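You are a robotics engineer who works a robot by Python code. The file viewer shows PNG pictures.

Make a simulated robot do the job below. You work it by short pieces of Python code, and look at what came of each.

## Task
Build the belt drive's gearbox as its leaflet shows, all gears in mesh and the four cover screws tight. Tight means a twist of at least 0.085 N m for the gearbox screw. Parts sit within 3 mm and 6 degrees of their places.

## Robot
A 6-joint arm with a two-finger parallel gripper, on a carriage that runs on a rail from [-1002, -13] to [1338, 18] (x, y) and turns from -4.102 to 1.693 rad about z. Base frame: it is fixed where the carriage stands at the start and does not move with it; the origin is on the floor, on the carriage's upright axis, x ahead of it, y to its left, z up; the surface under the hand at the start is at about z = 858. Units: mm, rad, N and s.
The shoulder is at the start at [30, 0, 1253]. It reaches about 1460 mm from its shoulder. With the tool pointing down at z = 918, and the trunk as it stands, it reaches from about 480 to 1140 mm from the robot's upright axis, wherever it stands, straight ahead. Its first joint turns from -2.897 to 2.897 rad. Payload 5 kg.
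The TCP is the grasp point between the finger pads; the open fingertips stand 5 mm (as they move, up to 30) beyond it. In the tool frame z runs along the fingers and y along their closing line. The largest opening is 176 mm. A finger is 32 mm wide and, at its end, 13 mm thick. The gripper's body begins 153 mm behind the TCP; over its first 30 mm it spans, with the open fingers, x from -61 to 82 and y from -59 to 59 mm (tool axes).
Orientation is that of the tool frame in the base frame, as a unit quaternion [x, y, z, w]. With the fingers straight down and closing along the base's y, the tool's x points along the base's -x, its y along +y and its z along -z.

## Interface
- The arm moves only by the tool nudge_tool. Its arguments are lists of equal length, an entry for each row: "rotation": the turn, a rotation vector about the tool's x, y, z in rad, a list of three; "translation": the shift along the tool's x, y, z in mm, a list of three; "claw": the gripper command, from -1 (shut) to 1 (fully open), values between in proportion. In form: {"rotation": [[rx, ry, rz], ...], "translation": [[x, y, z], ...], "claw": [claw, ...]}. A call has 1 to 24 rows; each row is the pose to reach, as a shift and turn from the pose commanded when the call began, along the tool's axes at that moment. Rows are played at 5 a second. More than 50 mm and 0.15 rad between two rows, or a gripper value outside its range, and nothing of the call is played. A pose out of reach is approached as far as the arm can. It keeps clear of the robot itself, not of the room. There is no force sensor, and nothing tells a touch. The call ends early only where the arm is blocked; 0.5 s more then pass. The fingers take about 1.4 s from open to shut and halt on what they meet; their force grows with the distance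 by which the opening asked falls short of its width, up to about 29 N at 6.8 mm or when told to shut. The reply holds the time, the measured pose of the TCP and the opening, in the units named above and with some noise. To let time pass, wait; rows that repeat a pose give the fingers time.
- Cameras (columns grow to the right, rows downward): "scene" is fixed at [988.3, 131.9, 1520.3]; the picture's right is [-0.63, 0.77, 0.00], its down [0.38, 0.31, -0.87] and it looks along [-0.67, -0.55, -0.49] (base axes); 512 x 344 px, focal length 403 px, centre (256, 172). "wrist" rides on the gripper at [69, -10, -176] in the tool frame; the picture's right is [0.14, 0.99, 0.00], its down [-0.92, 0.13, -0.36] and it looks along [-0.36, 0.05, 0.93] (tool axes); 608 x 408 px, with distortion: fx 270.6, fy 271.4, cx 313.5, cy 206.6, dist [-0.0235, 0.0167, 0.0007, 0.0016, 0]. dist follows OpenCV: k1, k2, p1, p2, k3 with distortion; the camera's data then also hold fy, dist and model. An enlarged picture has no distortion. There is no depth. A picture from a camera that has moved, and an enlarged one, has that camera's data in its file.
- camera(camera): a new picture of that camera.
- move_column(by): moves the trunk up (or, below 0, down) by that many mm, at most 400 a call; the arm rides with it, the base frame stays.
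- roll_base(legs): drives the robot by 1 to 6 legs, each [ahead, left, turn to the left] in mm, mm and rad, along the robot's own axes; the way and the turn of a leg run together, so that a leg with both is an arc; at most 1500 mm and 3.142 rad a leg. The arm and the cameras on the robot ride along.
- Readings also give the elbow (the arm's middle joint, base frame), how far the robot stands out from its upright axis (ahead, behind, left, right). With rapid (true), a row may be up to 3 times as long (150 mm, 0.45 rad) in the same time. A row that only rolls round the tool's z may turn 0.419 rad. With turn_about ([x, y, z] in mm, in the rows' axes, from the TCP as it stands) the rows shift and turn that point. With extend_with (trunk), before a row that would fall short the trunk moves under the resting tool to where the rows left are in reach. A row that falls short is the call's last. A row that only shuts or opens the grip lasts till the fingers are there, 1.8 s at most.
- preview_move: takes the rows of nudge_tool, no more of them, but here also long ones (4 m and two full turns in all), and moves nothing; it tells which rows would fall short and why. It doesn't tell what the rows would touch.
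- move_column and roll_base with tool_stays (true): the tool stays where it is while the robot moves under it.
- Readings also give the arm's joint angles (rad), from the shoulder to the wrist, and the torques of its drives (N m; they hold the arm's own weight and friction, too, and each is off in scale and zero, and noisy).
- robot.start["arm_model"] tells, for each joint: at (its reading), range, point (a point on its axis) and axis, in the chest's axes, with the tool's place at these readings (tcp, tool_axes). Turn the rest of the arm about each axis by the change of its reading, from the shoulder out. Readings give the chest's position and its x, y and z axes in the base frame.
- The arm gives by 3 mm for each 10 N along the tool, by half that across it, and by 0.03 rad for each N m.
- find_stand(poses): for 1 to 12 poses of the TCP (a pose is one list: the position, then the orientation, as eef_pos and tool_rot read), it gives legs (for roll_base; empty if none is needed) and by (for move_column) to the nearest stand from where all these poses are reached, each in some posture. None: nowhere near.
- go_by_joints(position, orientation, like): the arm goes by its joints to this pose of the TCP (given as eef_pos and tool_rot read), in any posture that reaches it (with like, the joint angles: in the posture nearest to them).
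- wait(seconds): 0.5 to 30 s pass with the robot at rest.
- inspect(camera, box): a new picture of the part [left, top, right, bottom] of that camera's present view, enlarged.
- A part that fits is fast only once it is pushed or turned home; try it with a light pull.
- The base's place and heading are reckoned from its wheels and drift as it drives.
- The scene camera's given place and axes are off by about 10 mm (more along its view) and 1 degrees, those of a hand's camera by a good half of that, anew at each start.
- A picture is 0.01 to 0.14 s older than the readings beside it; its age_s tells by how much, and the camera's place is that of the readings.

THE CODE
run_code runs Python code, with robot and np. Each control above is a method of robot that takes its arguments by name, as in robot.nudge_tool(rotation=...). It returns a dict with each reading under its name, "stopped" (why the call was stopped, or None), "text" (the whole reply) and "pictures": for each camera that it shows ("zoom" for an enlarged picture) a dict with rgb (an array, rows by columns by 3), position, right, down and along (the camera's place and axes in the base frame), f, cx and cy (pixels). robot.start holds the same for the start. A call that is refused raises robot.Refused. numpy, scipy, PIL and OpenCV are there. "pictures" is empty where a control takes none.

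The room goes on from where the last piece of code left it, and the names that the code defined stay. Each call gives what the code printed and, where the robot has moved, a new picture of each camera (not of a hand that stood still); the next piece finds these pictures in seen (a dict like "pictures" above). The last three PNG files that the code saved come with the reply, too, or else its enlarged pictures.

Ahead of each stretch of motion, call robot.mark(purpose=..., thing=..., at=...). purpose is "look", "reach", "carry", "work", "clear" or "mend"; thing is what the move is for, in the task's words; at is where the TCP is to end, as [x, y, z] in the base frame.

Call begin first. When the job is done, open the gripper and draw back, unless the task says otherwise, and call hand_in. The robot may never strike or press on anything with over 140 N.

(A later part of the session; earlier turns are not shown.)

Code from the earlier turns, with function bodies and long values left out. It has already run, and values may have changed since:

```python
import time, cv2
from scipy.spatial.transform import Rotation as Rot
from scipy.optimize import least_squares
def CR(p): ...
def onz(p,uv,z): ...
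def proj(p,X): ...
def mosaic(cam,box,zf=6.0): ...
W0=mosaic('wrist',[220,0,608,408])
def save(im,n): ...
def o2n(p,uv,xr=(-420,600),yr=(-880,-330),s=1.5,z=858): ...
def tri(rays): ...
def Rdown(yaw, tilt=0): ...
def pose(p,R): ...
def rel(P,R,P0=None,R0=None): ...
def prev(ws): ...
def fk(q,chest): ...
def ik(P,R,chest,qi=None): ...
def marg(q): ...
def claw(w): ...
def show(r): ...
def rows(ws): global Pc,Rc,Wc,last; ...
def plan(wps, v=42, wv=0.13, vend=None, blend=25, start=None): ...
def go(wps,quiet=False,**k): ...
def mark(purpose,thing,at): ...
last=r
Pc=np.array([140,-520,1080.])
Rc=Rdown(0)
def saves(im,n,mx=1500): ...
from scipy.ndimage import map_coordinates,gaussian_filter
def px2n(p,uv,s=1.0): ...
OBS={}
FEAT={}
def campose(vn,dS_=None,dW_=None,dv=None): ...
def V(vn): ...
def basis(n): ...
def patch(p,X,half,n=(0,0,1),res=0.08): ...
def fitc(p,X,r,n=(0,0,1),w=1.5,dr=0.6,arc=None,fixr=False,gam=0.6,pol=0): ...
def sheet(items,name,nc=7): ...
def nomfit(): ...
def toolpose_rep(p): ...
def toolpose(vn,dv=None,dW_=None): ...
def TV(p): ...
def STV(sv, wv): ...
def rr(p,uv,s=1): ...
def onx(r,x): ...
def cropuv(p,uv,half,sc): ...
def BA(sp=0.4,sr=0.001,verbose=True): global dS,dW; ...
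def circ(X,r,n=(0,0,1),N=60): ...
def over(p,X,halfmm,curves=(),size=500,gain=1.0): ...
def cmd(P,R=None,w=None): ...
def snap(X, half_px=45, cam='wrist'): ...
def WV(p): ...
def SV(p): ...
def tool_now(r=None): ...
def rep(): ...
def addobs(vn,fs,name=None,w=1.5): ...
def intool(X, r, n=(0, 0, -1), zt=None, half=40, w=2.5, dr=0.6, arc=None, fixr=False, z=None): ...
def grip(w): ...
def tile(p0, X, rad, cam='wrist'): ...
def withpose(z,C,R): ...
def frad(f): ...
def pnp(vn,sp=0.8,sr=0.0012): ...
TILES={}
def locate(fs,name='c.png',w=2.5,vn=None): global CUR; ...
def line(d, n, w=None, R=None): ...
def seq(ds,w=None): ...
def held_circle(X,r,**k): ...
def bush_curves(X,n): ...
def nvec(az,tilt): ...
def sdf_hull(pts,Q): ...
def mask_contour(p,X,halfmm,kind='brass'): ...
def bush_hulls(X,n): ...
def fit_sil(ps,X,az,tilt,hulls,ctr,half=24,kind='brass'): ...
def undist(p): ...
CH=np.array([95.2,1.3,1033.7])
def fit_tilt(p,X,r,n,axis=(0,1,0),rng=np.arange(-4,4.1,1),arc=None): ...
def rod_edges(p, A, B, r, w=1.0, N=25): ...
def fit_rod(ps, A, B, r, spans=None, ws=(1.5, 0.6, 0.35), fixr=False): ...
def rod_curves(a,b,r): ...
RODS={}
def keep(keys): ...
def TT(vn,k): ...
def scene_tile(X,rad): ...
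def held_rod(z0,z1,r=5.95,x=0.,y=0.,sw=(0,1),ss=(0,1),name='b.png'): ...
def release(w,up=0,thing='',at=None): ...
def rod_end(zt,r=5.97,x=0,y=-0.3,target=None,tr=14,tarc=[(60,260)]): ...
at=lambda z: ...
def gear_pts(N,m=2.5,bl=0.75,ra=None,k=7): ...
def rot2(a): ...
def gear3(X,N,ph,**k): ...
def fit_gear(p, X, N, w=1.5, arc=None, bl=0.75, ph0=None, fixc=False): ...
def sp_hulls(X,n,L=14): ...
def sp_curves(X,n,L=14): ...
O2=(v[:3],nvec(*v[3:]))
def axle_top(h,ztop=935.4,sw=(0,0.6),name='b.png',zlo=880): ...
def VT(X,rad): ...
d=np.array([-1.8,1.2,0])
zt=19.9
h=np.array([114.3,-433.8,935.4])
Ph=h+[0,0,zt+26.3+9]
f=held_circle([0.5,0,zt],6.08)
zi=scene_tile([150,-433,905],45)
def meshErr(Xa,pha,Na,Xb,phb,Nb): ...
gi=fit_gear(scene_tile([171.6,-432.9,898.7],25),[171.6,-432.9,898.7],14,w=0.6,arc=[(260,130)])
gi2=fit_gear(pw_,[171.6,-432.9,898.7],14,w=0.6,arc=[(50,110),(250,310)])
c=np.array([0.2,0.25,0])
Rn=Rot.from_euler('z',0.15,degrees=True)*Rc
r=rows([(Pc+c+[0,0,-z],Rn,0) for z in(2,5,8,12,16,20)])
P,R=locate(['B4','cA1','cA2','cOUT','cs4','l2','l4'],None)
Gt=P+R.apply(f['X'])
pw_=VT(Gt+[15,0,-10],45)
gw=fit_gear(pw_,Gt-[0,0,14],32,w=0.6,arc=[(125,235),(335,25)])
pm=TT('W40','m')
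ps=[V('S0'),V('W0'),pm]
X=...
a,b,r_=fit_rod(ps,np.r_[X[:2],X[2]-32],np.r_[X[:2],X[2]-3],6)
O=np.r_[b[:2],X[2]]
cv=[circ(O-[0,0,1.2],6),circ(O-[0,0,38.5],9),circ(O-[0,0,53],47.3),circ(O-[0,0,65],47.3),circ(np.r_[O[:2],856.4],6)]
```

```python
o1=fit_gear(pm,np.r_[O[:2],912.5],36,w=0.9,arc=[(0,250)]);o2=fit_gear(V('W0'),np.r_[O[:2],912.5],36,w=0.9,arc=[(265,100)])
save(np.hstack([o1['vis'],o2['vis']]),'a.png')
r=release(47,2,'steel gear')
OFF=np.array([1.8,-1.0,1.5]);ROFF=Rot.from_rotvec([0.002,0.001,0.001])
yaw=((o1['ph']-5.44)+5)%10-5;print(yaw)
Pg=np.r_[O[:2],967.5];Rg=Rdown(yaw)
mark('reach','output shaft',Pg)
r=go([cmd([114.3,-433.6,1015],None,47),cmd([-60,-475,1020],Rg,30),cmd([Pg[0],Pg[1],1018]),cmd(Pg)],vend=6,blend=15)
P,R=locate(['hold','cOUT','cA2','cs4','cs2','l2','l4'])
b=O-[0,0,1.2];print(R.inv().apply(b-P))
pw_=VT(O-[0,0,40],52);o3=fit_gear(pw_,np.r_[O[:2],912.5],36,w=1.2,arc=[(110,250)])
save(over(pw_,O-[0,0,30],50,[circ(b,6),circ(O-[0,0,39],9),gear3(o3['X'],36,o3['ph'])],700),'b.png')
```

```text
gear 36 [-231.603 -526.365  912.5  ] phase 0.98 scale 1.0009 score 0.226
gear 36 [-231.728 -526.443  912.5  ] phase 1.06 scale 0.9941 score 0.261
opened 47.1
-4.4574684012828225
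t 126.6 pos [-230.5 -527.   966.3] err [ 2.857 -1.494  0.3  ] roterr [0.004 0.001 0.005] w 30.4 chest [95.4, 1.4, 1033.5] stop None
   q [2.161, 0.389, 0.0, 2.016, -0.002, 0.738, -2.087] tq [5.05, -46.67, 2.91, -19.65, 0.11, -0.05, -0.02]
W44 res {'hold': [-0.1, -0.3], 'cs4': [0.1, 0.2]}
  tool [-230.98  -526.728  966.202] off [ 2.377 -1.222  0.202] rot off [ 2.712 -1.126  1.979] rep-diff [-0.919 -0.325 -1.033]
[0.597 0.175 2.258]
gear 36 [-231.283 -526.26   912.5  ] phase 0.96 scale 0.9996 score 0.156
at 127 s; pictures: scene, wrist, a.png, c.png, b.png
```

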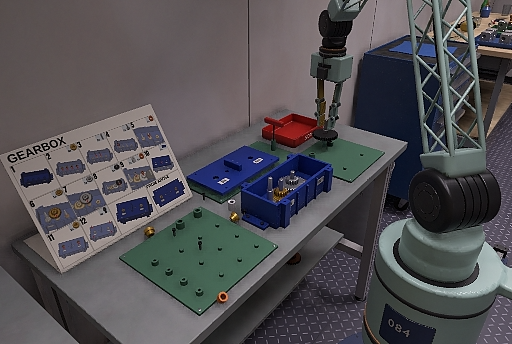

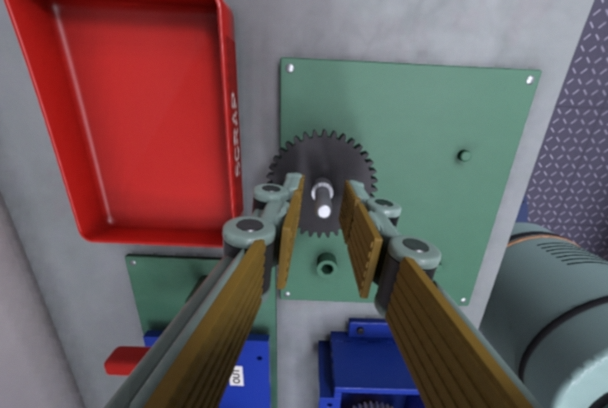

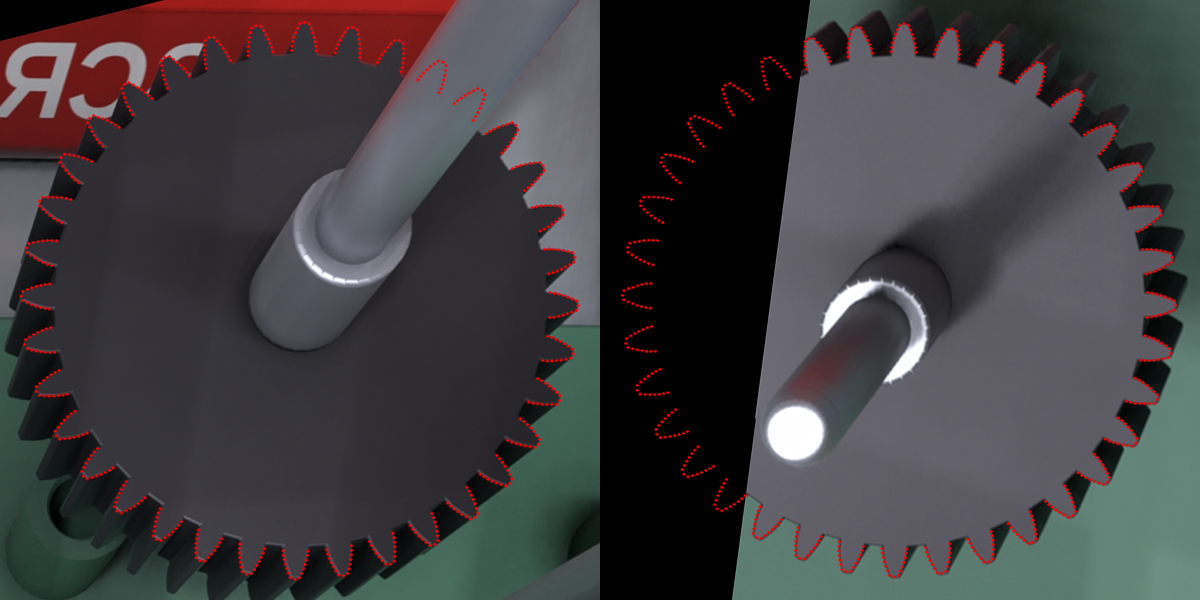

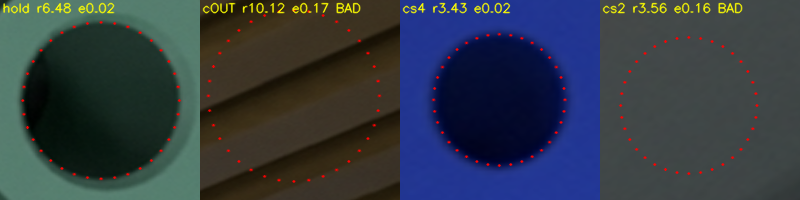

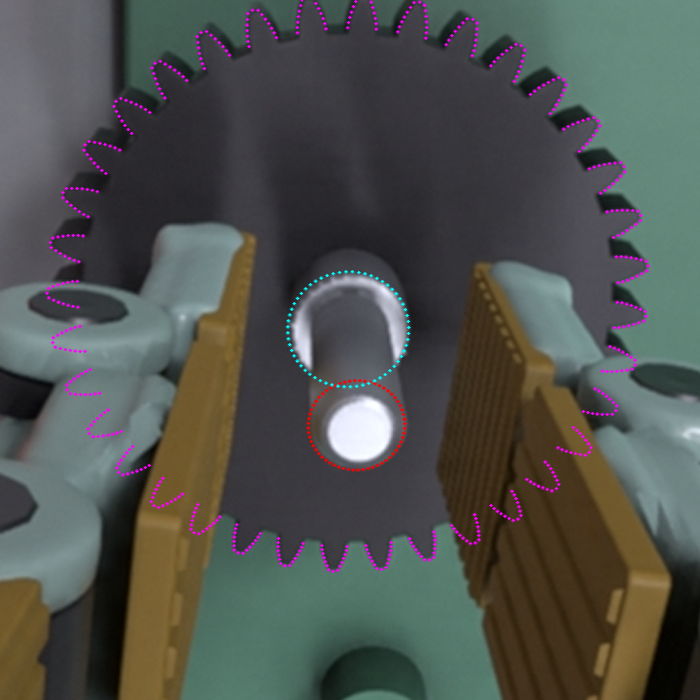

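```python
zb=P[2]-856.4;zg=P[2]-912.5
keep(dict(key=([-92,-655,940],60)))
d=np.array([-0.3,0.3,0]);r=rows([(Pc+d,Rc,22),(Pc+d,Rc,0)]);print(r['grip_width'])
h=FEAT['B4'];Ph=h+[0,0,zb+6];OFF=np.array([1.2,-1.0,1.0]);ROFF=Rot.from_rotvec([0.002,0.002,0.001])
mark('carry','output shaft',Ph)
r=go([(Pc+[0,0,60],Rc),cmd([-130,-492,1055],Rdown(-2)),cmd([Ph[0],Ph[1],1055],Rdown(0)),cmd(Ph)],vend=8,blend=20)
P,R=locate(['cIN','cA1','cA2','cOUT','cs4','cs2','l2','l4'])
Gt=P+R.apply([0.3,0,zg]);pw_=VT(Gt,52)
gw=fit_gear(pw_,Gt,36,w=1.5,arc=[(105,255)]);zs=scene_tile(Gt+[20,0,-5],55);gs=fit_gear(zs,Gt,36,w=1.5,arc=[(240,200)]);print(Gt)
gi=fit_gear(zs,[113.8,-433.5,912.4],14,w=0.9,arc=[(260,180)])
meshErr(gw['X'],gw['ph'],36,gi['X'],gi['ph'],14)
save(np.hstack([cv2.resize(g['vis'],(500,500)) for g in(gw,gs,gi)]),'a.png')
save(np.hstack([over(pw_,Gt,55,[],700),over(zs,Gt+[20,0,-5],60,[],700,1.3)]),'b.png')
```

```text
12.1
t 130.8 pos [  51.4 -435.3  987. ] err [ 0.866 -1.646 -0.437] roterr [0.002 0.004 0.003] w 12.1 chest [95.4, 1.2, 1033.5] stop None
   q [1.737, 0.127, 0.0, 2.377, 0.0, 0.637, -1.74] tq [5.01, -31.1, 3.1, -20.67, 0.03, -0.06, 0.06]
W45 res {'cIN': [-0.4, 0.3], 'cA1': [0.4, -0.1], 'cA2': [0.1, 0.3], 'cOUT': [0.4, 0.6], 'cs4': [-0.5, -0.4], 'cs2': [0.1, -0.5], 'l2': [-0.3, -0.2], 'l4': [-0.1, -0.2]}
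  tool [  51.086 -435.98   987.751] off [ 0.552 -2.326  0.314] rot off [1.681 0.22  1.067] rep-diff [0.89  0.784 0.053]
gear 36 [  49.969 -436.189  934.048] phase 6.03 scale 0.9845 score 0.202
gear 36 [  53.14  -434.457  934.048] phase 6.03 scale 1.0032 score 0.208
[  50.882 -435.997  934.048]
gear 14 [ 115.149 -432.734  912.4  ] phase 1.88 scale 0.9993 score 0.229
centre distance 65.27 out of step mm -1.93 turn a by 2.45
at 131 s; pictures: scene, wrist, c.png, a.png, b.png
```

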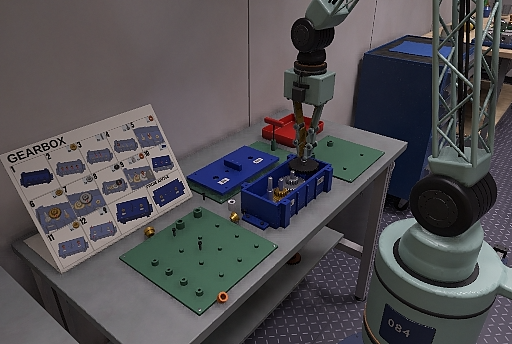

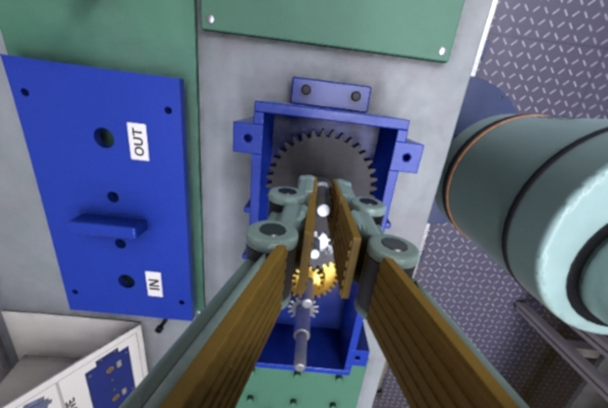

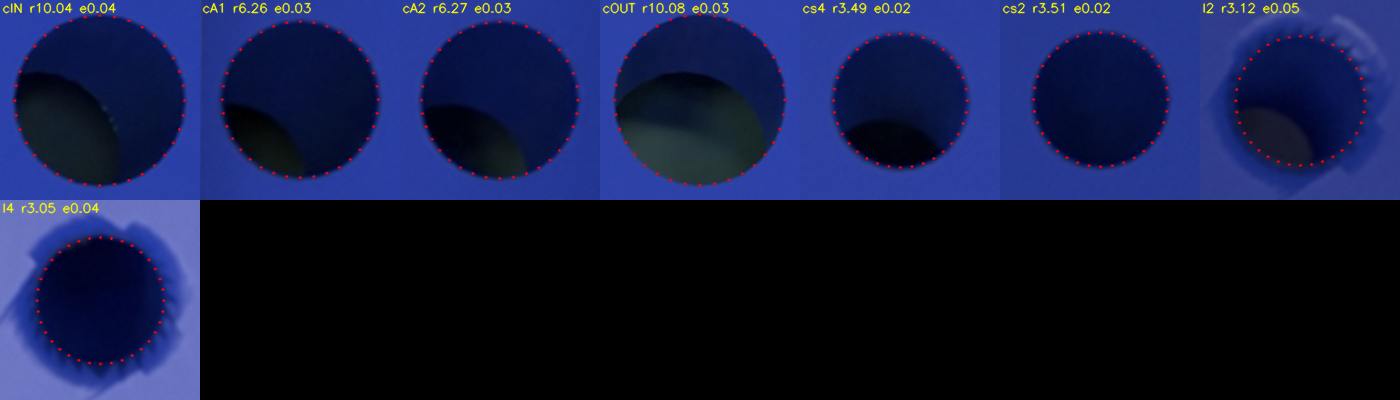

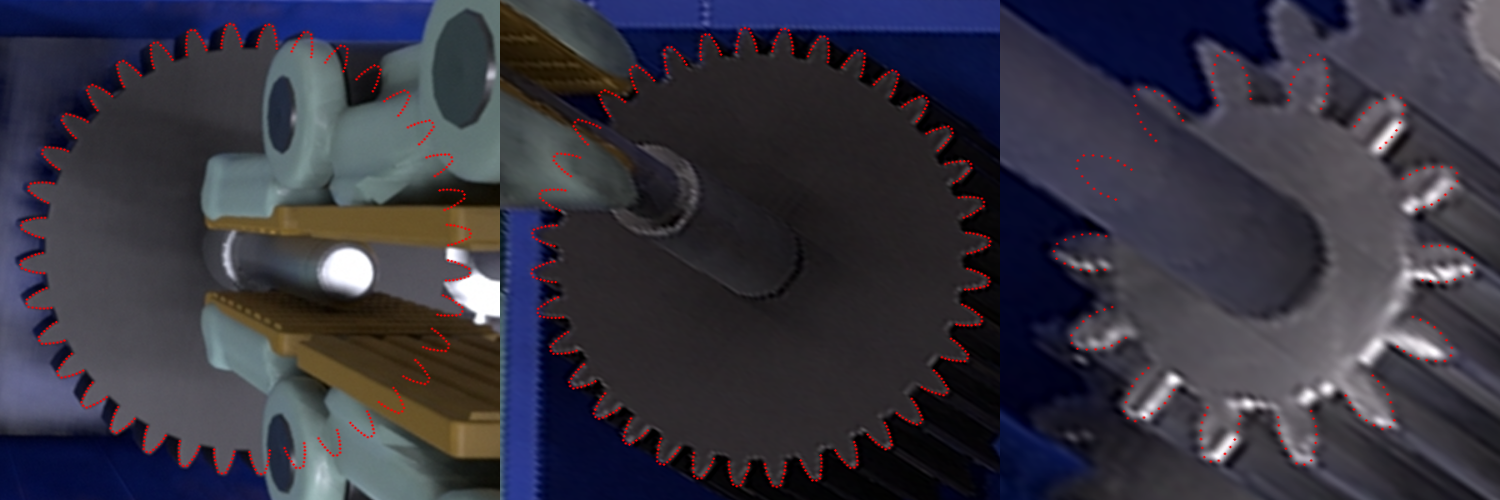

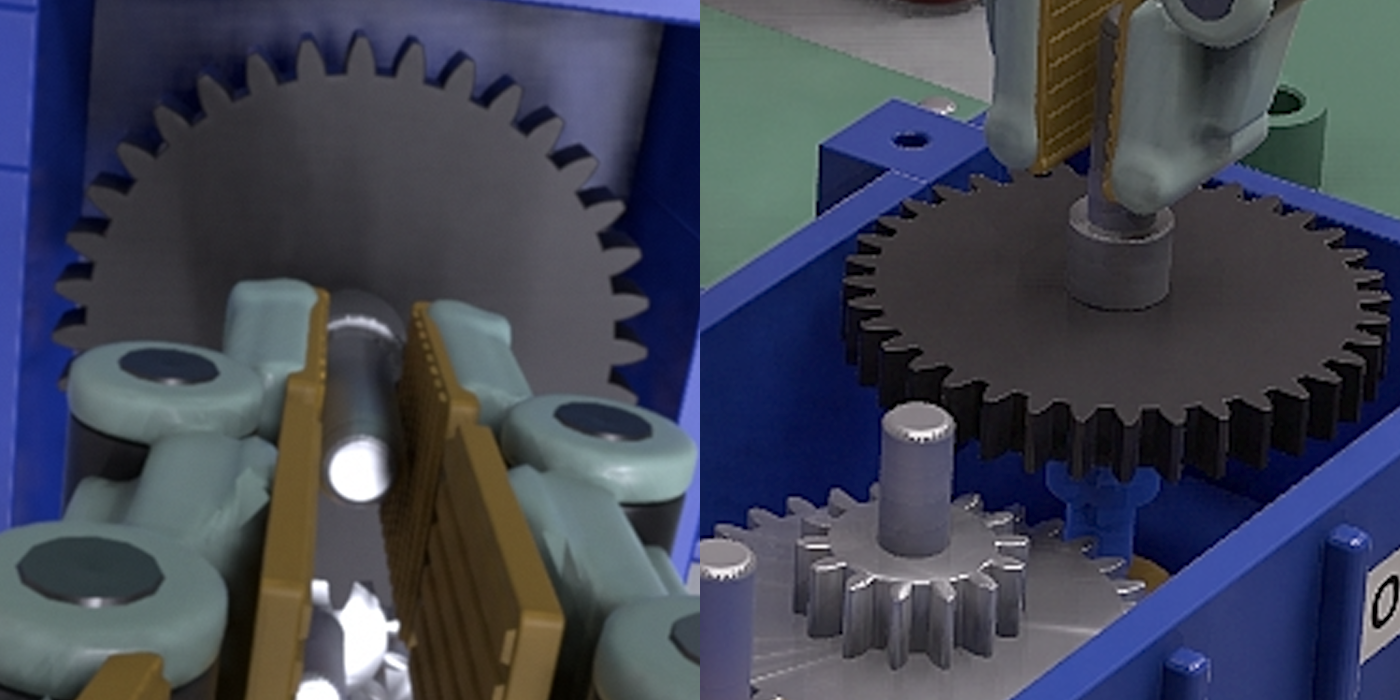

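```python
mark('work','output shaft',[52.6,-434.6,980])
c=np.array([1.5,1.1,0]);Rn=Rot.from_euler('z',-0.3,degrees=True)*Rc
r=rows([(Pc+c+[0,0,-z],Rn,0) for z in(1,3,5.5,7.5)]);show(r)
P,R=locate(['cA1','cA2','cOUT','cs4','l2','l4'],None)
zg=zg+1.65
Gt=P+R.apply([0.7,-0.1,zg]);pw_=VT(Gt,52)
gw=fit_gear(pw_,Gt,36,w=0.9,arc=[(105,255)]);zs=scene_tile(Gt+[20,0,-5],55);gs=fit_gear(zs,Gt,36,w=0.9,arc=[(240,200)]);print(Gt)
gi=fit_gear(zs,[113.8,-433.5,911.6],14,w=0.6,arc=[(260,180)])
meshErr(gw['X'],gw['ph'],36,gi['X'],gi['ph'],14);meshErr(gs['X'],gs['ph'],36,gi['X'],gi['ph'],14)
save(over(zs,Gt+[40,0,-10],35,[],700,1.5),'b.png')
```

```text
t 131.9 pos [  53.5 -434.8  981.5] err [ 1.466 -2.246  1.563] roterr [ 0.004  0.002 -0.002] w 12.1 chest [95.4, 1.2, 1033.4] stop None
   q [1.731, 0.136, 0.0, 2.386, 0.0, 0.621, -1.726] tq [4.81, -31.38, 2.32, -21.08, 0.16, -0.06, 0.01]
W46 res {'cA1': [0.0, 0.2], 'cA2': [-0.1, -0.2], 'cOUT': [0.0, 0.3], 'cs4': [0.1, -0.2], 'l2': [0.2, -0.2], 'l4': [-0.4, 0.0]}
  tool [  52.939 -434.932  981.364] off [ 0.904 -2.378  1.427] rot off [ 3.351 -0.491 -2.946] rep-diff [-0.154  0.045  0.807]
gear 36 [  52.31  -434.896  926.01 ] phase 5.53 scale 0.9925 score 0.202
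gear 36 [  52.582 -434.731  926.01 ] phase 5.56 scale 1.0053 score 0.178
[  52.375 -434.952  926.01 ]
gear 14 [ 114.025 -433.591  911.6  ] phase 2.05 scale 1.0041 score 0.201
centre distance 61.73 out of step mm -0.28 turn a by 0.36
centre distance 61.45 out of step mm -0.1 turn a by 0.12
at 132 s; pictures: scene, wrist, b.png
```

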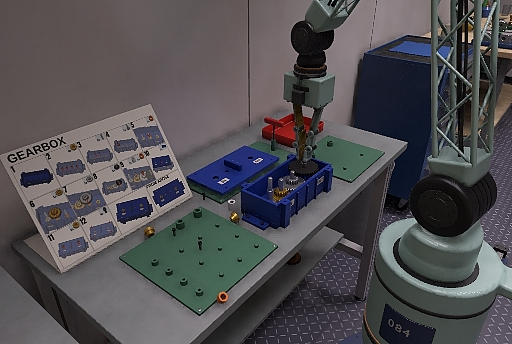

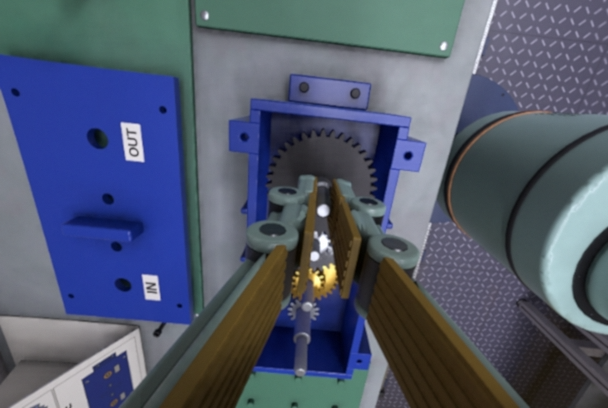

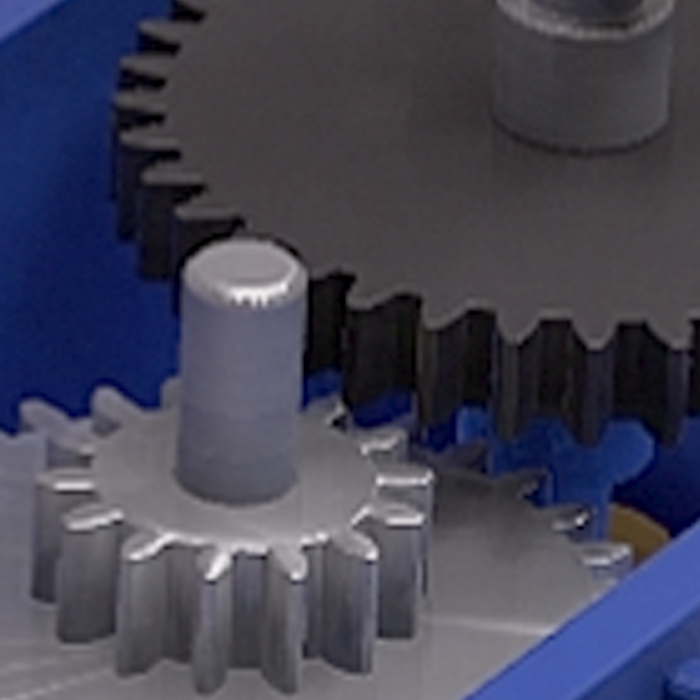

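```python
mark('work','output shaft',[52.4,-434.6,966])
c=np.array([-0.5,0.25,0])
r=rows(seq([c+[0,0,-z] for z in(1.5,4,7,10,14,17.5)]));show(r)
P,R=locate(['cA1','cA2','cOUT','cs4','l2','l4'],None)
Gt=P+R.apply([0.7,-0.1,zg]);pw_=VT(Gt,52)
gw=fit_gear(pw_,Gt,36,w=0.9,arc=[(105,255)]);zs=scene_tile(Gt+[40,0,-5],55);print(Gt)
save(over(zs,Gt+[40,0,0],55,[],800,1.5),'b.png')
```

```text
t 133.3 pos [  51.4 -433.   967.1] err [-0.134 -0.696  4.663] roterr [ 0.002 -0.    -0.004] w 12.1 chest [95.3, 1.3, 1033.6] stop None
   q [1.735, 0.155, 0.0, 2.405, 0.003, 0.581, -1.731] tq [4.56, -27.84, 3.18, -15.99, 0.12, 0.35, -0.04]
W47 res {'cA1': [0.1, 0.1], 'cA2': [-0.3, 0.1], 'cOUT': [0.1, 0.2], 'cs4': [0.0, -0.2], 'l2': [0.4, -0.1], 'l4': [-0.1, -0.2]}
  tool [  52.692 -433.308  967.106] off [ 1.158 -1.004  4.669] rot off [ 0.671 -0.939 -3.324] rep-diff [ 0.026 -0.67  -0.747]
gear 36 [  52.081 -433.623  911.753] phase 5.75 scale 0.9918 score 0.203
[  52.153 -433.476  911.753]
at 133 s; pictures: scene, wrist, b.png
```

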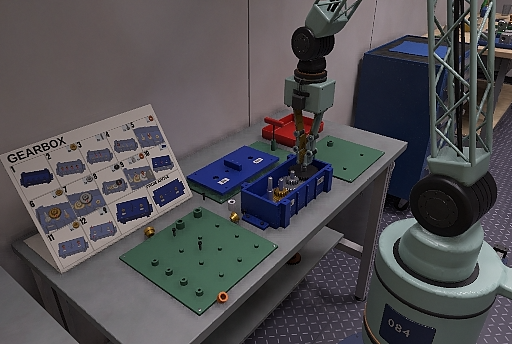

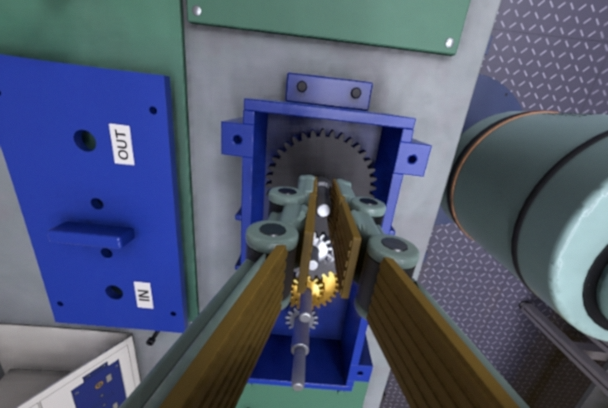

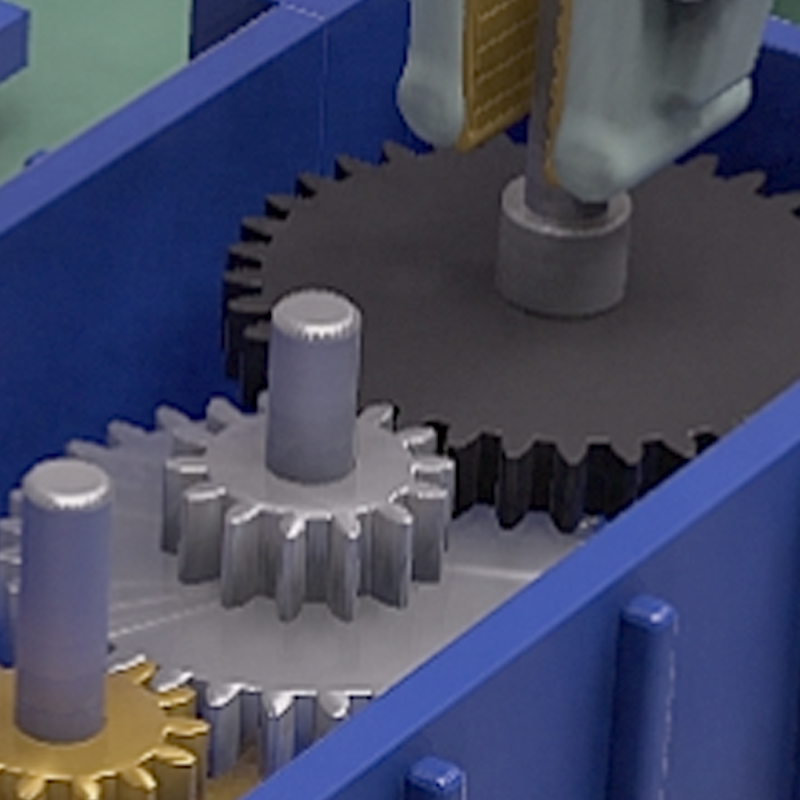

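```python
print(FEAT['ssp'],[onz(V('W1'),uv,926.9) for uv in[(880,1166),(871,1243),(924,1302)]])
mark('clear','output shaft',[52,-434.5,1015])
d=np.array([-0.6,-1.3,3.0]);r=rows([(Pc+d,Rc,0),(Pc+d,Rc,33)]);print(r['grip_width'])
OFF=np.array([0.8,-0.3,1.0]);ROFF=Rot.from_rotvec([0.002,0.002,-0.001])
X=FEAT['ssp'];Rg=Rdown(-60);Pg=np.r_[X[:2],X[2]+19]
mark('reach','steel spacer',Pg)
r=go([cmd([52,-434.5,1018],Rdown(0)),cmd([200,-495,1018],Rdown(-42)),cmd([Pg[0],Pg[1],1000],Rg),cmd(Pg+[0,0,45])],vend=8,blend=15)
P,R=locate(['ssp','l1','l3','cs3','cs1','cIN'])
print(R.inv().apply(X-P))
zs=scene_tile(X+[0,0,25],60);save(np.hstack([over(VT(X,50),X,55,[],700),over(zs,X+[0,0,25],65,[],700,1.4)]),'b.png')
```

```text
[ 281.62  -526.241  875.676] [array([ 237.192, -510.307,  926.9  ]), array([ 260.959, -509.539,  926.9  ]), array([ 277.713, -492.303,  926.9  ])]
33.4
t 137.3 pos [ 284.1 -526.3  938.6] err [ 3.28  -0.359 -0.076] roterr [-0.002  0.002  0.002] w 33.4 chest [95.4, 1.5, 1033.5] stop None
   q [1.278, 0.319, 0.0, 2.222, -0.002, 0.597, -0.234] tq [4.7, -39.01, 3.08, -18.03, 0.07, -0.15, -0.02]
W48 res {'ssp': [-0.1, -0.4], 'l1': [-0.4, 0.1], 'cs3': [0.4, 0.2], 'cs1': [-0.2, -0.2], 'cIN': [0.2, 0.5]}
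  tool [ 282.763 -526.355  940.221] off [ 1.943 -0.414  1.545] rot off [-2.876  1.576  0.337] rep-diff [-0.417  0.297  0.965]
[ 0.958 -0.798 64.543]
at 137 s; pictures: scene, wrist, c.png, b.png
```

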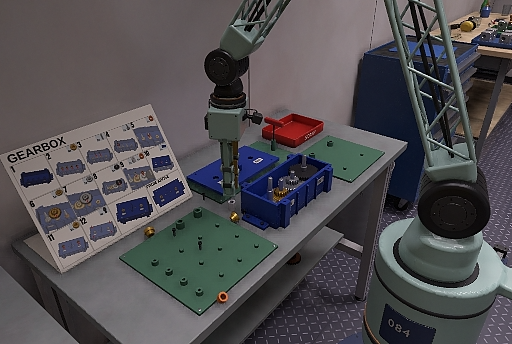

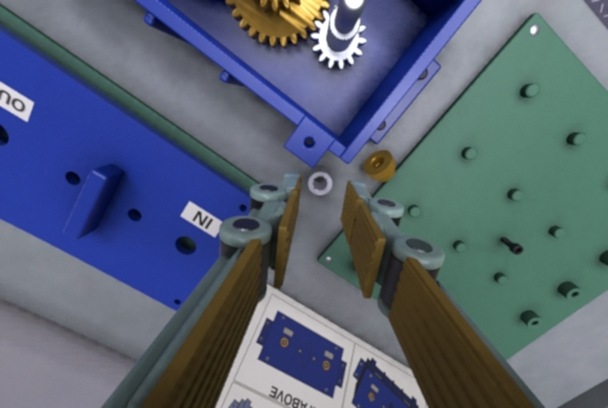

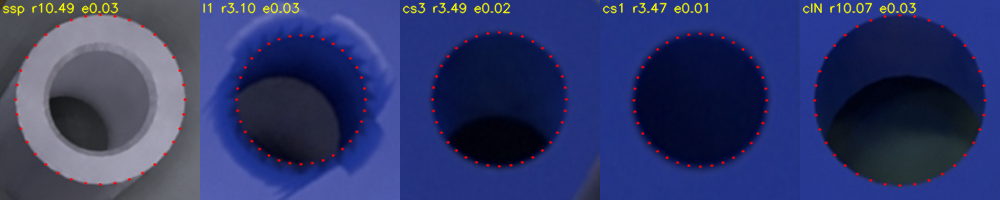

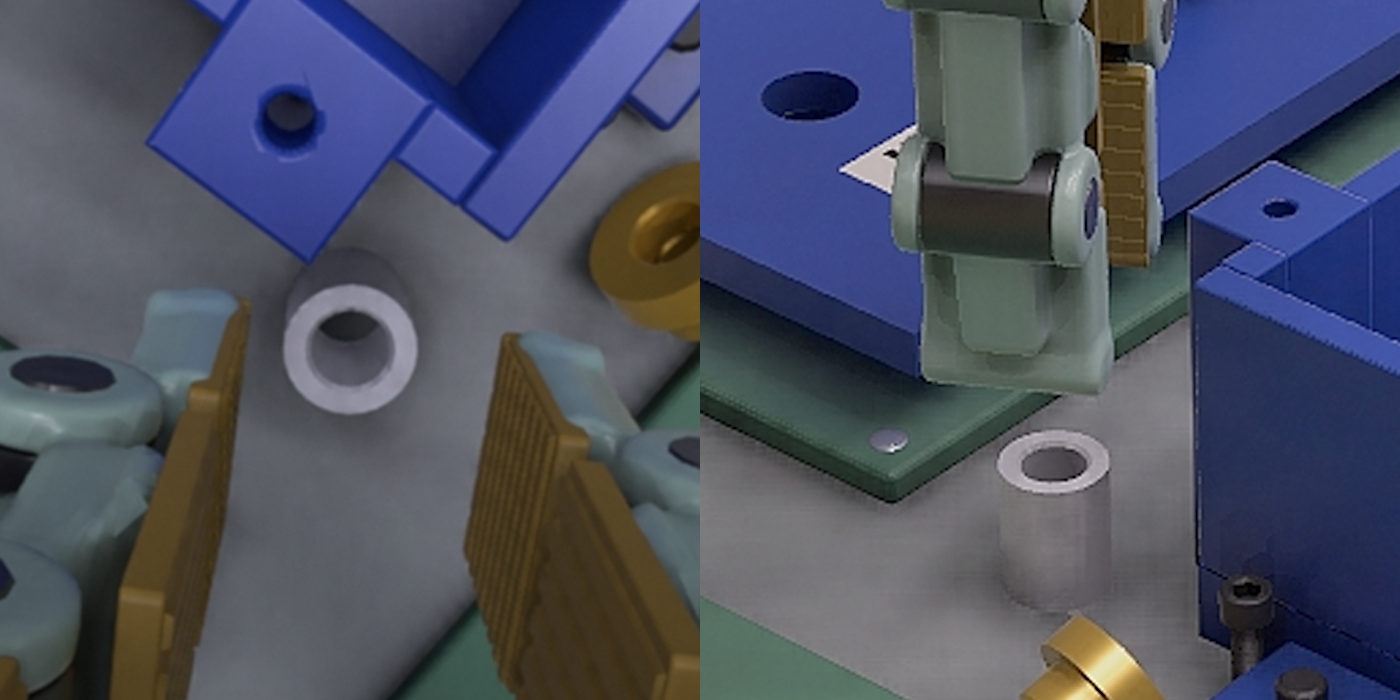

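```python
mark('reach','steel spacer',[281.7,-526.2,893])
r=go([(Pc+[-0.9,0.1,-47],Rc)],v=20,vend=6)
P,R=locate(['ssp','l1','cs3','cs1','cIN'],None)
Xt=R.inv().apply(X-P);f=held_circle(Xt,10.5)
if f['rms']<0.1 and abs(f['X'][1])<2.5:
    zt=f['X'][2];r=grip(0)
    h=np.array([171.6,-432.8,935.4]);Ph=h+[f['X'][0],0,zt+27+8];OFF=np.array([0.8,-0.8,1.3])
    mark('carry','steel spacer',Ph)
    r=go([(Pc+[0,0,125],Rc),cmd([225,-490,1022],Rdown(-25)),cmd([Ph[0],Ph[1],1020],Rdown(0)),cmd(Ph)],vend=8,blend=15)
    P,R=locate(['cIN','cA1','cA2','cs3','l1','l3'])
    f=held_circle([f['X'][0],0,zt],10.5)
    a,b=axle_top(h,zlo=902,sw=(0,0.5))
    bot=P+R.apply(f['X']+[0,0,27]);print(bot,b-bot)
```

```text
t 138.5 pos [ 281.3 -526.6  892.6] err [ 1.38  -0.759  0.924] roterr [ 0.001  0.    -0.001] w 33.4 chest [95.4, 1.5, 1033.5] stop None
   q [1.283, 0.387, 0.0, 2.26, 0.0, 0.492, -0.239] tq [4.87, -42.5, 2.66, -16.5, 0.08, -0.06, 0.04]
W49 res {'ssp': [0.1, -0.3], 'l1': [0.9, 0.8], 'cIN': [0.4, -0.6], 'cs3': [-9.0, 0.5]}
  tool [ 280.516 -526.607  892.89 ] off [ 0.596 -0.766  1.213] rot off [-1.647 -0.362  0.901] rep-diff [1.236 0.925 0.848]
held [-0.164  1.155 17.214] r 10.508 rms 0.038 by size [-0.112  1.143 17.074]
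grip 20.8 t 139.2
t 142.7 pos [ 171.4 -433.9  985.6] err [ 0.764 -1.9   -0.714] roterr [-0.     0.     0.001] w 20.8 chest [95.4, 1.5, 1033.5] stop None
   q [1.461, 0.122, 0.0, 2.388, -0.002, 0.63, -1.464] tq [5.34, -26.97, 2.23, -19.58, 0.14, 0.08, -0.01]
W50 res {'cIN': [-1.0, -0.1], 'cA1': [0.6, 0.1], 'cA2': [0.0, 0.1], 'cs3': [-0.1, 0.1], 'l3': [0.7, -0.3]}
  tool [ 171.17  -434.061  987.146] off [ 0.533 -2.061  0.832] rot off [ 0.391  0.253 -0.323] rep-diff [-0.139 -0.993 -0.809]
held [-0.103  0.032 17.214] r 10.484 rms 0.055 by size [-0.204  0.054 17.49 ]
rod [ 171.685 -432.686  902.   ] [ 172.635 -432.517  933.4  ] r 5.97 med 0.085 lean deg [1.733 0.308]
[ 171.35  -434.1    942.932] [ 1.285  1.583 -9.532]
at 143 s; pictures: scene, wrist, c.png, b.png
```

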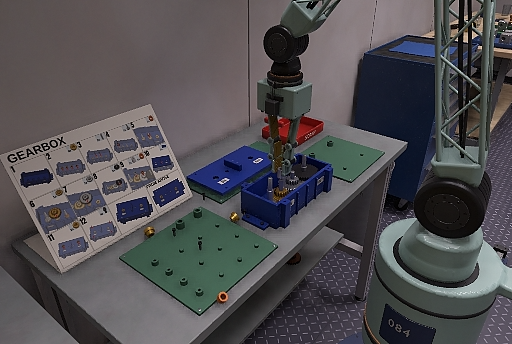

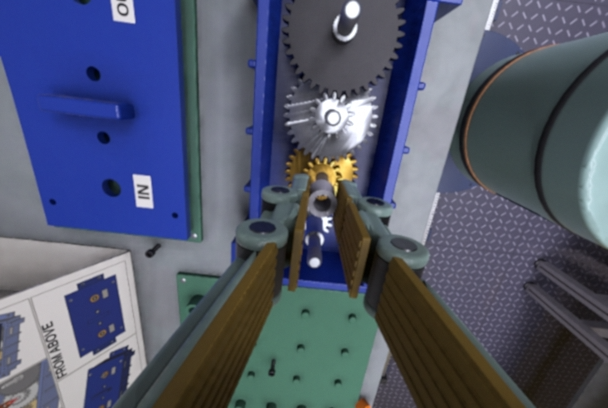

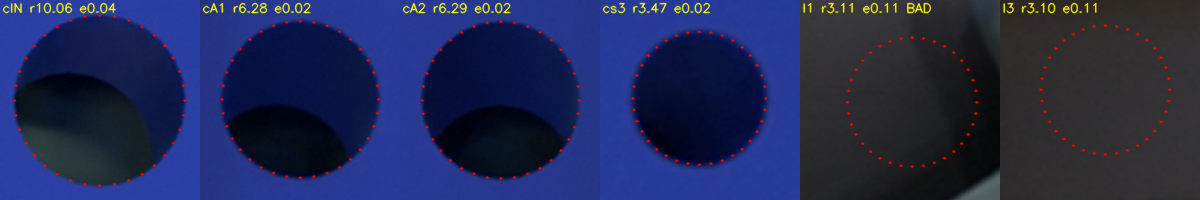

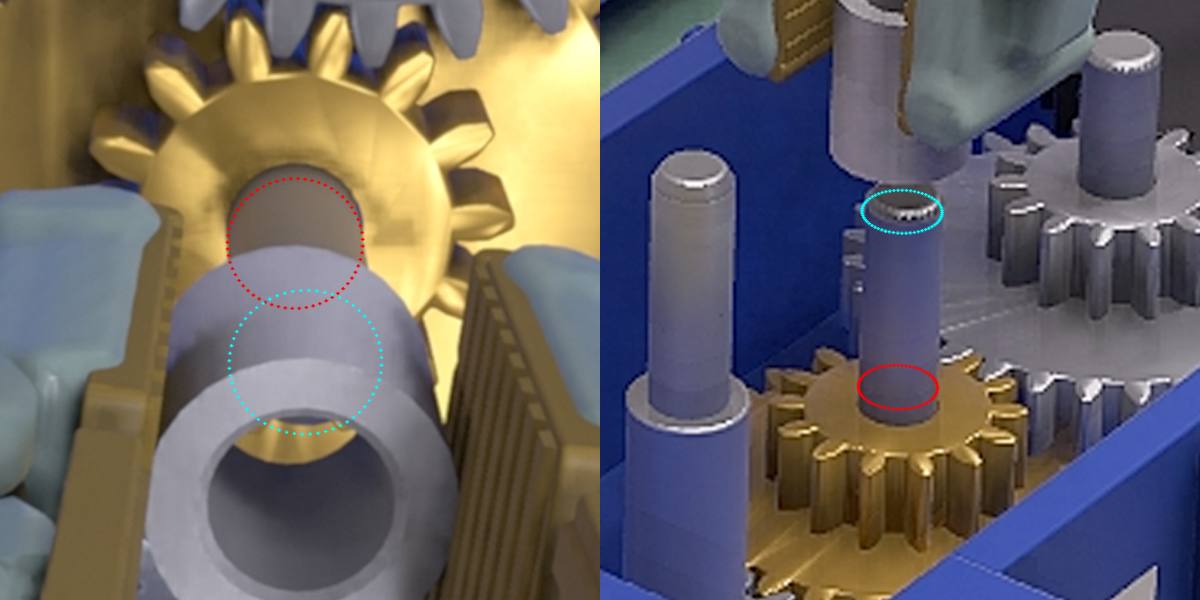

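```python
OBS.pop(('W50','l3'));OBS.pop(('W49','cs3'),None);pnp('W50');pnp('W49');print(toolpose('W50')[0]-P)
_fitc=fitc
def fitc(p,X,r,**k):
    f=_fitc(p,X,r,**k)
    n=k.get('n',(0,0,1));d=max(0.35,2*f['pix'])
    a,b=[cv2.remap(p['rgb'],*[(proj(p,circ(f['X'],f['r']+s,n,72))-0.5).astype(np.float32)[None,:,i].copy() for i in(0,1)],cv2.INTER_LINEAR)[0].astype(float) for s in(-d,d)]
    f['con']=np.percentile(np.abs(a-b).max(1),50 if k.get('arc') is None else 80)
    if f['con']<12: f['ok']=0
    return f
mark('work','steel spacer',[171.8,-432.7,943])
c=np.array([0.6,1.2,0])
r=rows(seq([c+[0,0,-z] for z in(3,7,11,16,25,34,41,44.5,46)]));show(r)
P,R=locate(['cIN','cA1','cA2','cs3','l1','l3'])
f=held_circle([-0.1,0,zt],10.5,arc=[(60,300)]);print('top',P+R.apply([0,0,zt]))
save(over(scene_tile([171.6,-432.8,915],40),[171.6,-432.8,915],40,[],600,1.3),'b.png')
```

```text
[ 0.169 -0.051 -0.043]
t 144.6 pos [ 173.1 -432.3  942.9] err [ 1.864 -1.5    2.586] roterr [-0.002  0.     0.001] w 20.8 chest [95.4, 1.5, 1033.5] stop None
   q [1.459, 0.185, 0.0, 2.443, 0.002, 0.508, -1.464] tq [4.24, -27.01, 2.59, -15.78, -0.01, 0.21, 0.03]
W51 res {'cIN': [-0.0, 0.2], 'cA1': [0.3, -0.3], 'cA2': [-0.4, 0.2], 'cs3': [0.1, -0.2]}
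  tool [ 172.47  -431.393  942.888] off [ 1.233 -0.593  2.574] rot off [-3.156 -0.921 -1.617] rep-diff [0.394 0.585 0.028]
held [-0.155  0.009 17.214] r 10.486 rms 0.061 by size [-0.244  0.029 17.458]
top [ 172.52  -431.482  925.674]
at 145 s; pictures: scene, wrist, c.png, b.png
```

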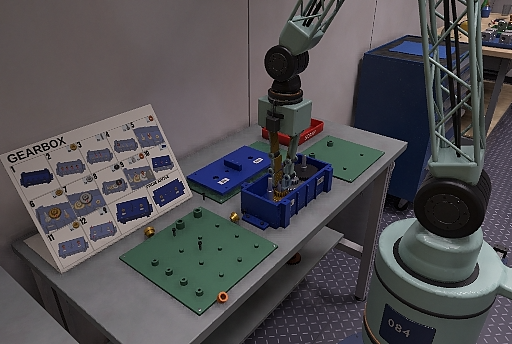

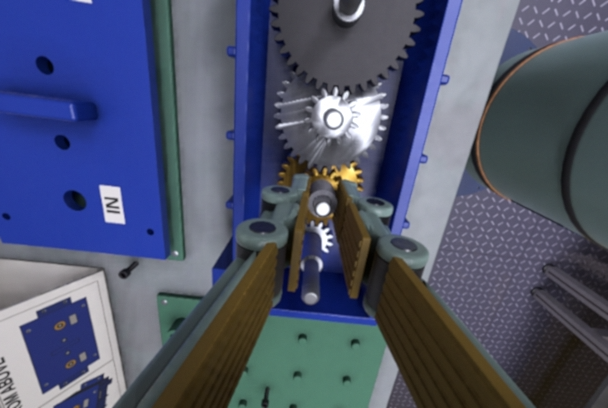

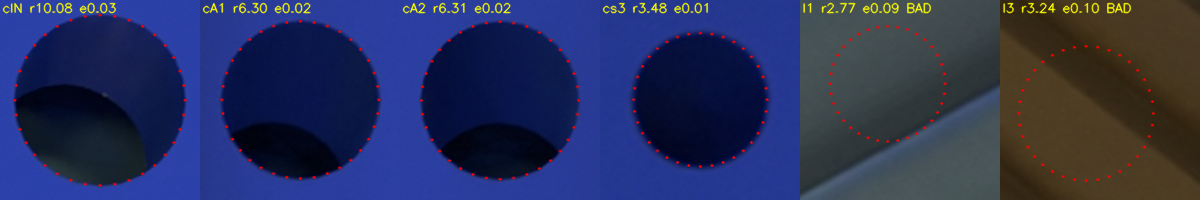

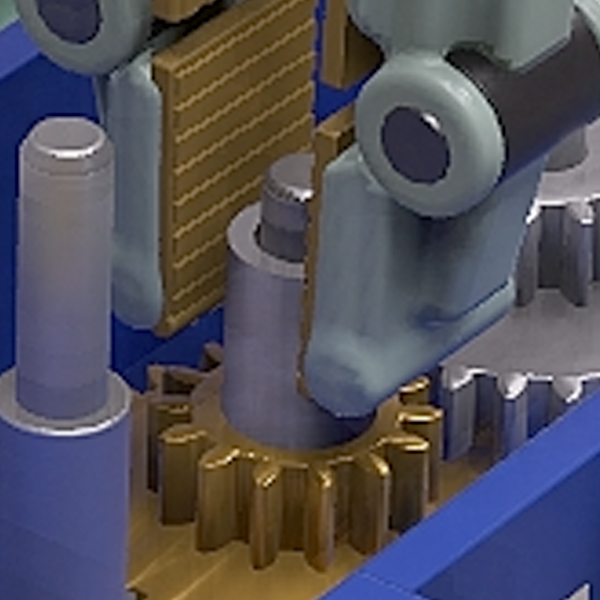

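```python
ps=[V('S0'),V('W2'),V('W3'),TT('W16','osp2'),TT('W33','osp2')]
sp13=lambda X,n:sp_hulls(X,n,13)
v=fit_sil(ps,O2[0],90,30.5,sp13,O2[0]-7*O2[1],half=17,kind='orange');O2=(v[:3],nvec(*v[3:]))
X,n=O2;Rg=Rdown(v[3],v[4]);Pg=X-Rg.apply([-2,0,22]);Ppre=Pg-Rg.apply([0,0,25])
print(Pg,[Pg+Rg.apply([x,0,31]) for x in(-16,16)])
way=[([172,-432.8,1015],Rdown(0)),([400,-370,1010],Rdown(50,12)),(Pg-Rg.apply([0,0,70]),Rg),(Ppre,Rg),(Pg,Rg)]
q=last['joint angles']
for P_,R_ in way:
    q,c=ik(np.array(P_),R_,CH,q);print(q,marg(q).min())
print(prev(way))
```

```text
[ 550.575 -306.502  865.426   93.115   27.336] med 0.17713395035687662
[ 550.122 -298.189  885.887] [array([ 550.123, -298.211,  851.002]), array([ 551.668, -326.595,  865.697])]
[ 1.463  0.082  0.     2.356 -0.     0.704 -1.463] 0.20966260851836838
[ 0.784  0.117  0.     2.346 -0.332  0.688 -1.398] 0.2197364375496682
[ 0.27   0.237  0.     2.482 -1.083  0.515 -0.909] 0.08400998855290398
[ 0.314  0.319  0.     2.502 -1.293  0.462 -0.719] 0.06365838594191064
[ 0.339  0.367  0.     2.509 -1.423  0.443 -0.6  ] 0.056161866857014964
every row is in reach
at 145 s; pictures: scene, wrist
```

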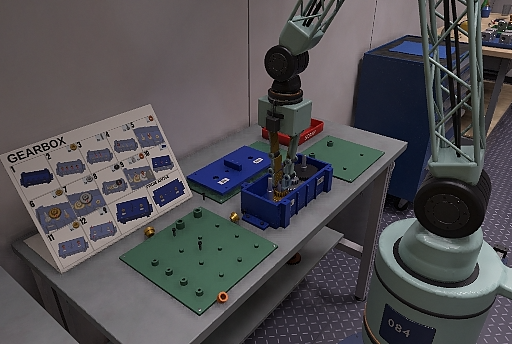

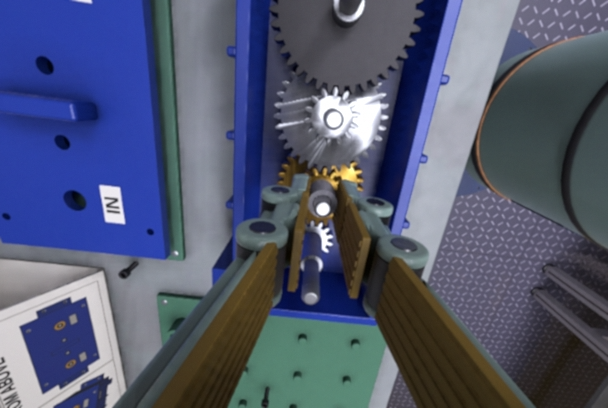

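```python
def fit_circle3(ps,X,az,tilt,r,arcs=None,w=1.0):
    # 3-D circle from its edges in several pictures
    v=np.r_[X,az,tilt]
    for ww in(w,0.5,0.3):
        E=[]
        for i,p in enumerate(ps):
            a,b,n=basis(nvec(*v[3:]));th=np.linspace(0,2*np.pi,72,endpoint=False)
            if arcs and arcs[i]: th=th[np.any([((np.degrees(th)-a0)%360)<=((a1-a0)%360) for a0,a1 in arcs[i]],0)]
            u=np.cos(th)[:,None]*a+np.sin(th)[:,None]*b;t=np.arange(-ww,ww+1e-6,0.03)
            uv=(proj(p,v[:3]+u[:,None]*(r+t)[None,:,None])-0.5).astype(np.float32)
            pr=(cv2.remap(p['rgb'],uv[...,0],uv[...,1],cv2.INTER_CUBIC)/255.)**0.6
            g=np.linalg.norm(gaussian_filter(pr,(0,3,0),order=(0,1,0),mode='nearest'),axis=-1);k=g.argmax(1);ok=(k>0)&(k<len(t)-1)&(g.max(1)>0.3*np.median(g.max(1)))
            E.append((v[:3]+u*(r+t[k])[:,None])[ok]-p['position'])
        def f(x):
            n=nvec(x[3],x[4]);out=[]
            for i,(p,D) in enumerate(zip(ps,E)):
                C=p['position']+(x[5+3*i:8+3*i]);Q=C+D*(((x[:3]-C)@n)/(D@n))[:,None];out.append((np.linalg.norm(Q-x[:3],axis=1)-r)/0.06)
            return np.r_[np.concatenate(out),x[5:]/0.15]
        o=least_squares(f,np.r_[v,np.zeros(3*len(ps))],loss='soft_l1');v=o.x[:5]
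    print('circle',v,'med',np.median(np.abs(o.fun))*0.06);return v
v=fit_circle3([V('S0'),V('W3'),TT('W16','osp2'),TT('W33','osp2')],O2[0],91,29,10.49)
O2=(v[:3],nvec(*v[3:]));X,n=O2;Rg=Rdown(v[3],v[4]);Pg=X-Rg.apply([-2,0,22.3]);Ppre=Pg-Rg.apply([0,0,22])
print(Pg,[Pg+Rg.apply([x,0,31]) for x in(-16,16)])
if abs(v[3]-91)<4 and abs(v[4]-29)<4:
    mark('clear','steel spacer',[172,-432.8,1015])
    d=np.array([-0.5,-1.1,1.5]);r=rows([(Pc+d,Rc,0),(Pc+d,Rc,33)]);print(r['grip_width'])
    OFF=np.array([0.8,-0.3,0.8]);ROFF=Rot.from_rotvec([0.001,0.002,-0.001])
    mark('reach','second orange spacer',Pg)
    r=go([cmd([172,-432.8,1018],Rdown(0)),cmd([400,-370,1012],Rdown(50,12)),cmd(Pg-Rg.apply([0,0,70]),Rg),cmd(Ppre)],vend=8,blend=14)
    P,R=locate(['k1','k2','k3','k4'])
    zc=VT(X,22);v2=fit_circle3([zc,TT('W16','osp2'),TT('W33','osp2'),V('S0')],X,v[3],v[4],10.49)
    print(R.inv().apply(v2[:3]-P),R.inv().apply(nvec(*v2[3:])))
    save(over(zc,X,30,sp_curves(X,n,13)),'b.png')
```

```text
circle [ 550.716 -306.144  865.146   90.648   30.175] med 0.030657344524589902
[ 550.609 -296.665  885.43 ] [array([ 550.629, -298.414,  850.588]), array([ 550.942, -326.077,  866.673])]
32.4
t 149.8 pos [ 547.6 -284.9  902.4] err [-2.084  0.407 -1.249] roterr [-0.002  0.003  0.001] w 32.4 chest [95.2, 1.5, 1033.5] stop None
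   q [0.274, 0.344, 0.0, 2.512, -1.354, 0.518, -0.579] tq [5.25, -35.78, 2.95, -13.33, -0.51, 1.45, 0.12]
W52 res {'k2': [-0.0, 0.2], 'k3': [0.3, -0.1], 'k4': [-0.0, 0.1]}
  tool [ 546.811 -284.657  902.885] off [-2.873  0.65  -0.764] rot off [-0.303  0.594  0.943] rep-diff [ 1.207 -1.113  0.653]
circle [ 550.692 -306.166  865.263   91.134   30.002] med 0.024487166880445166
[-0.333 -3.544 43.364] [ 0.004  0.002 -1.   ]
at 150 s; pictures: scene, wrist, c.png, b.png
```

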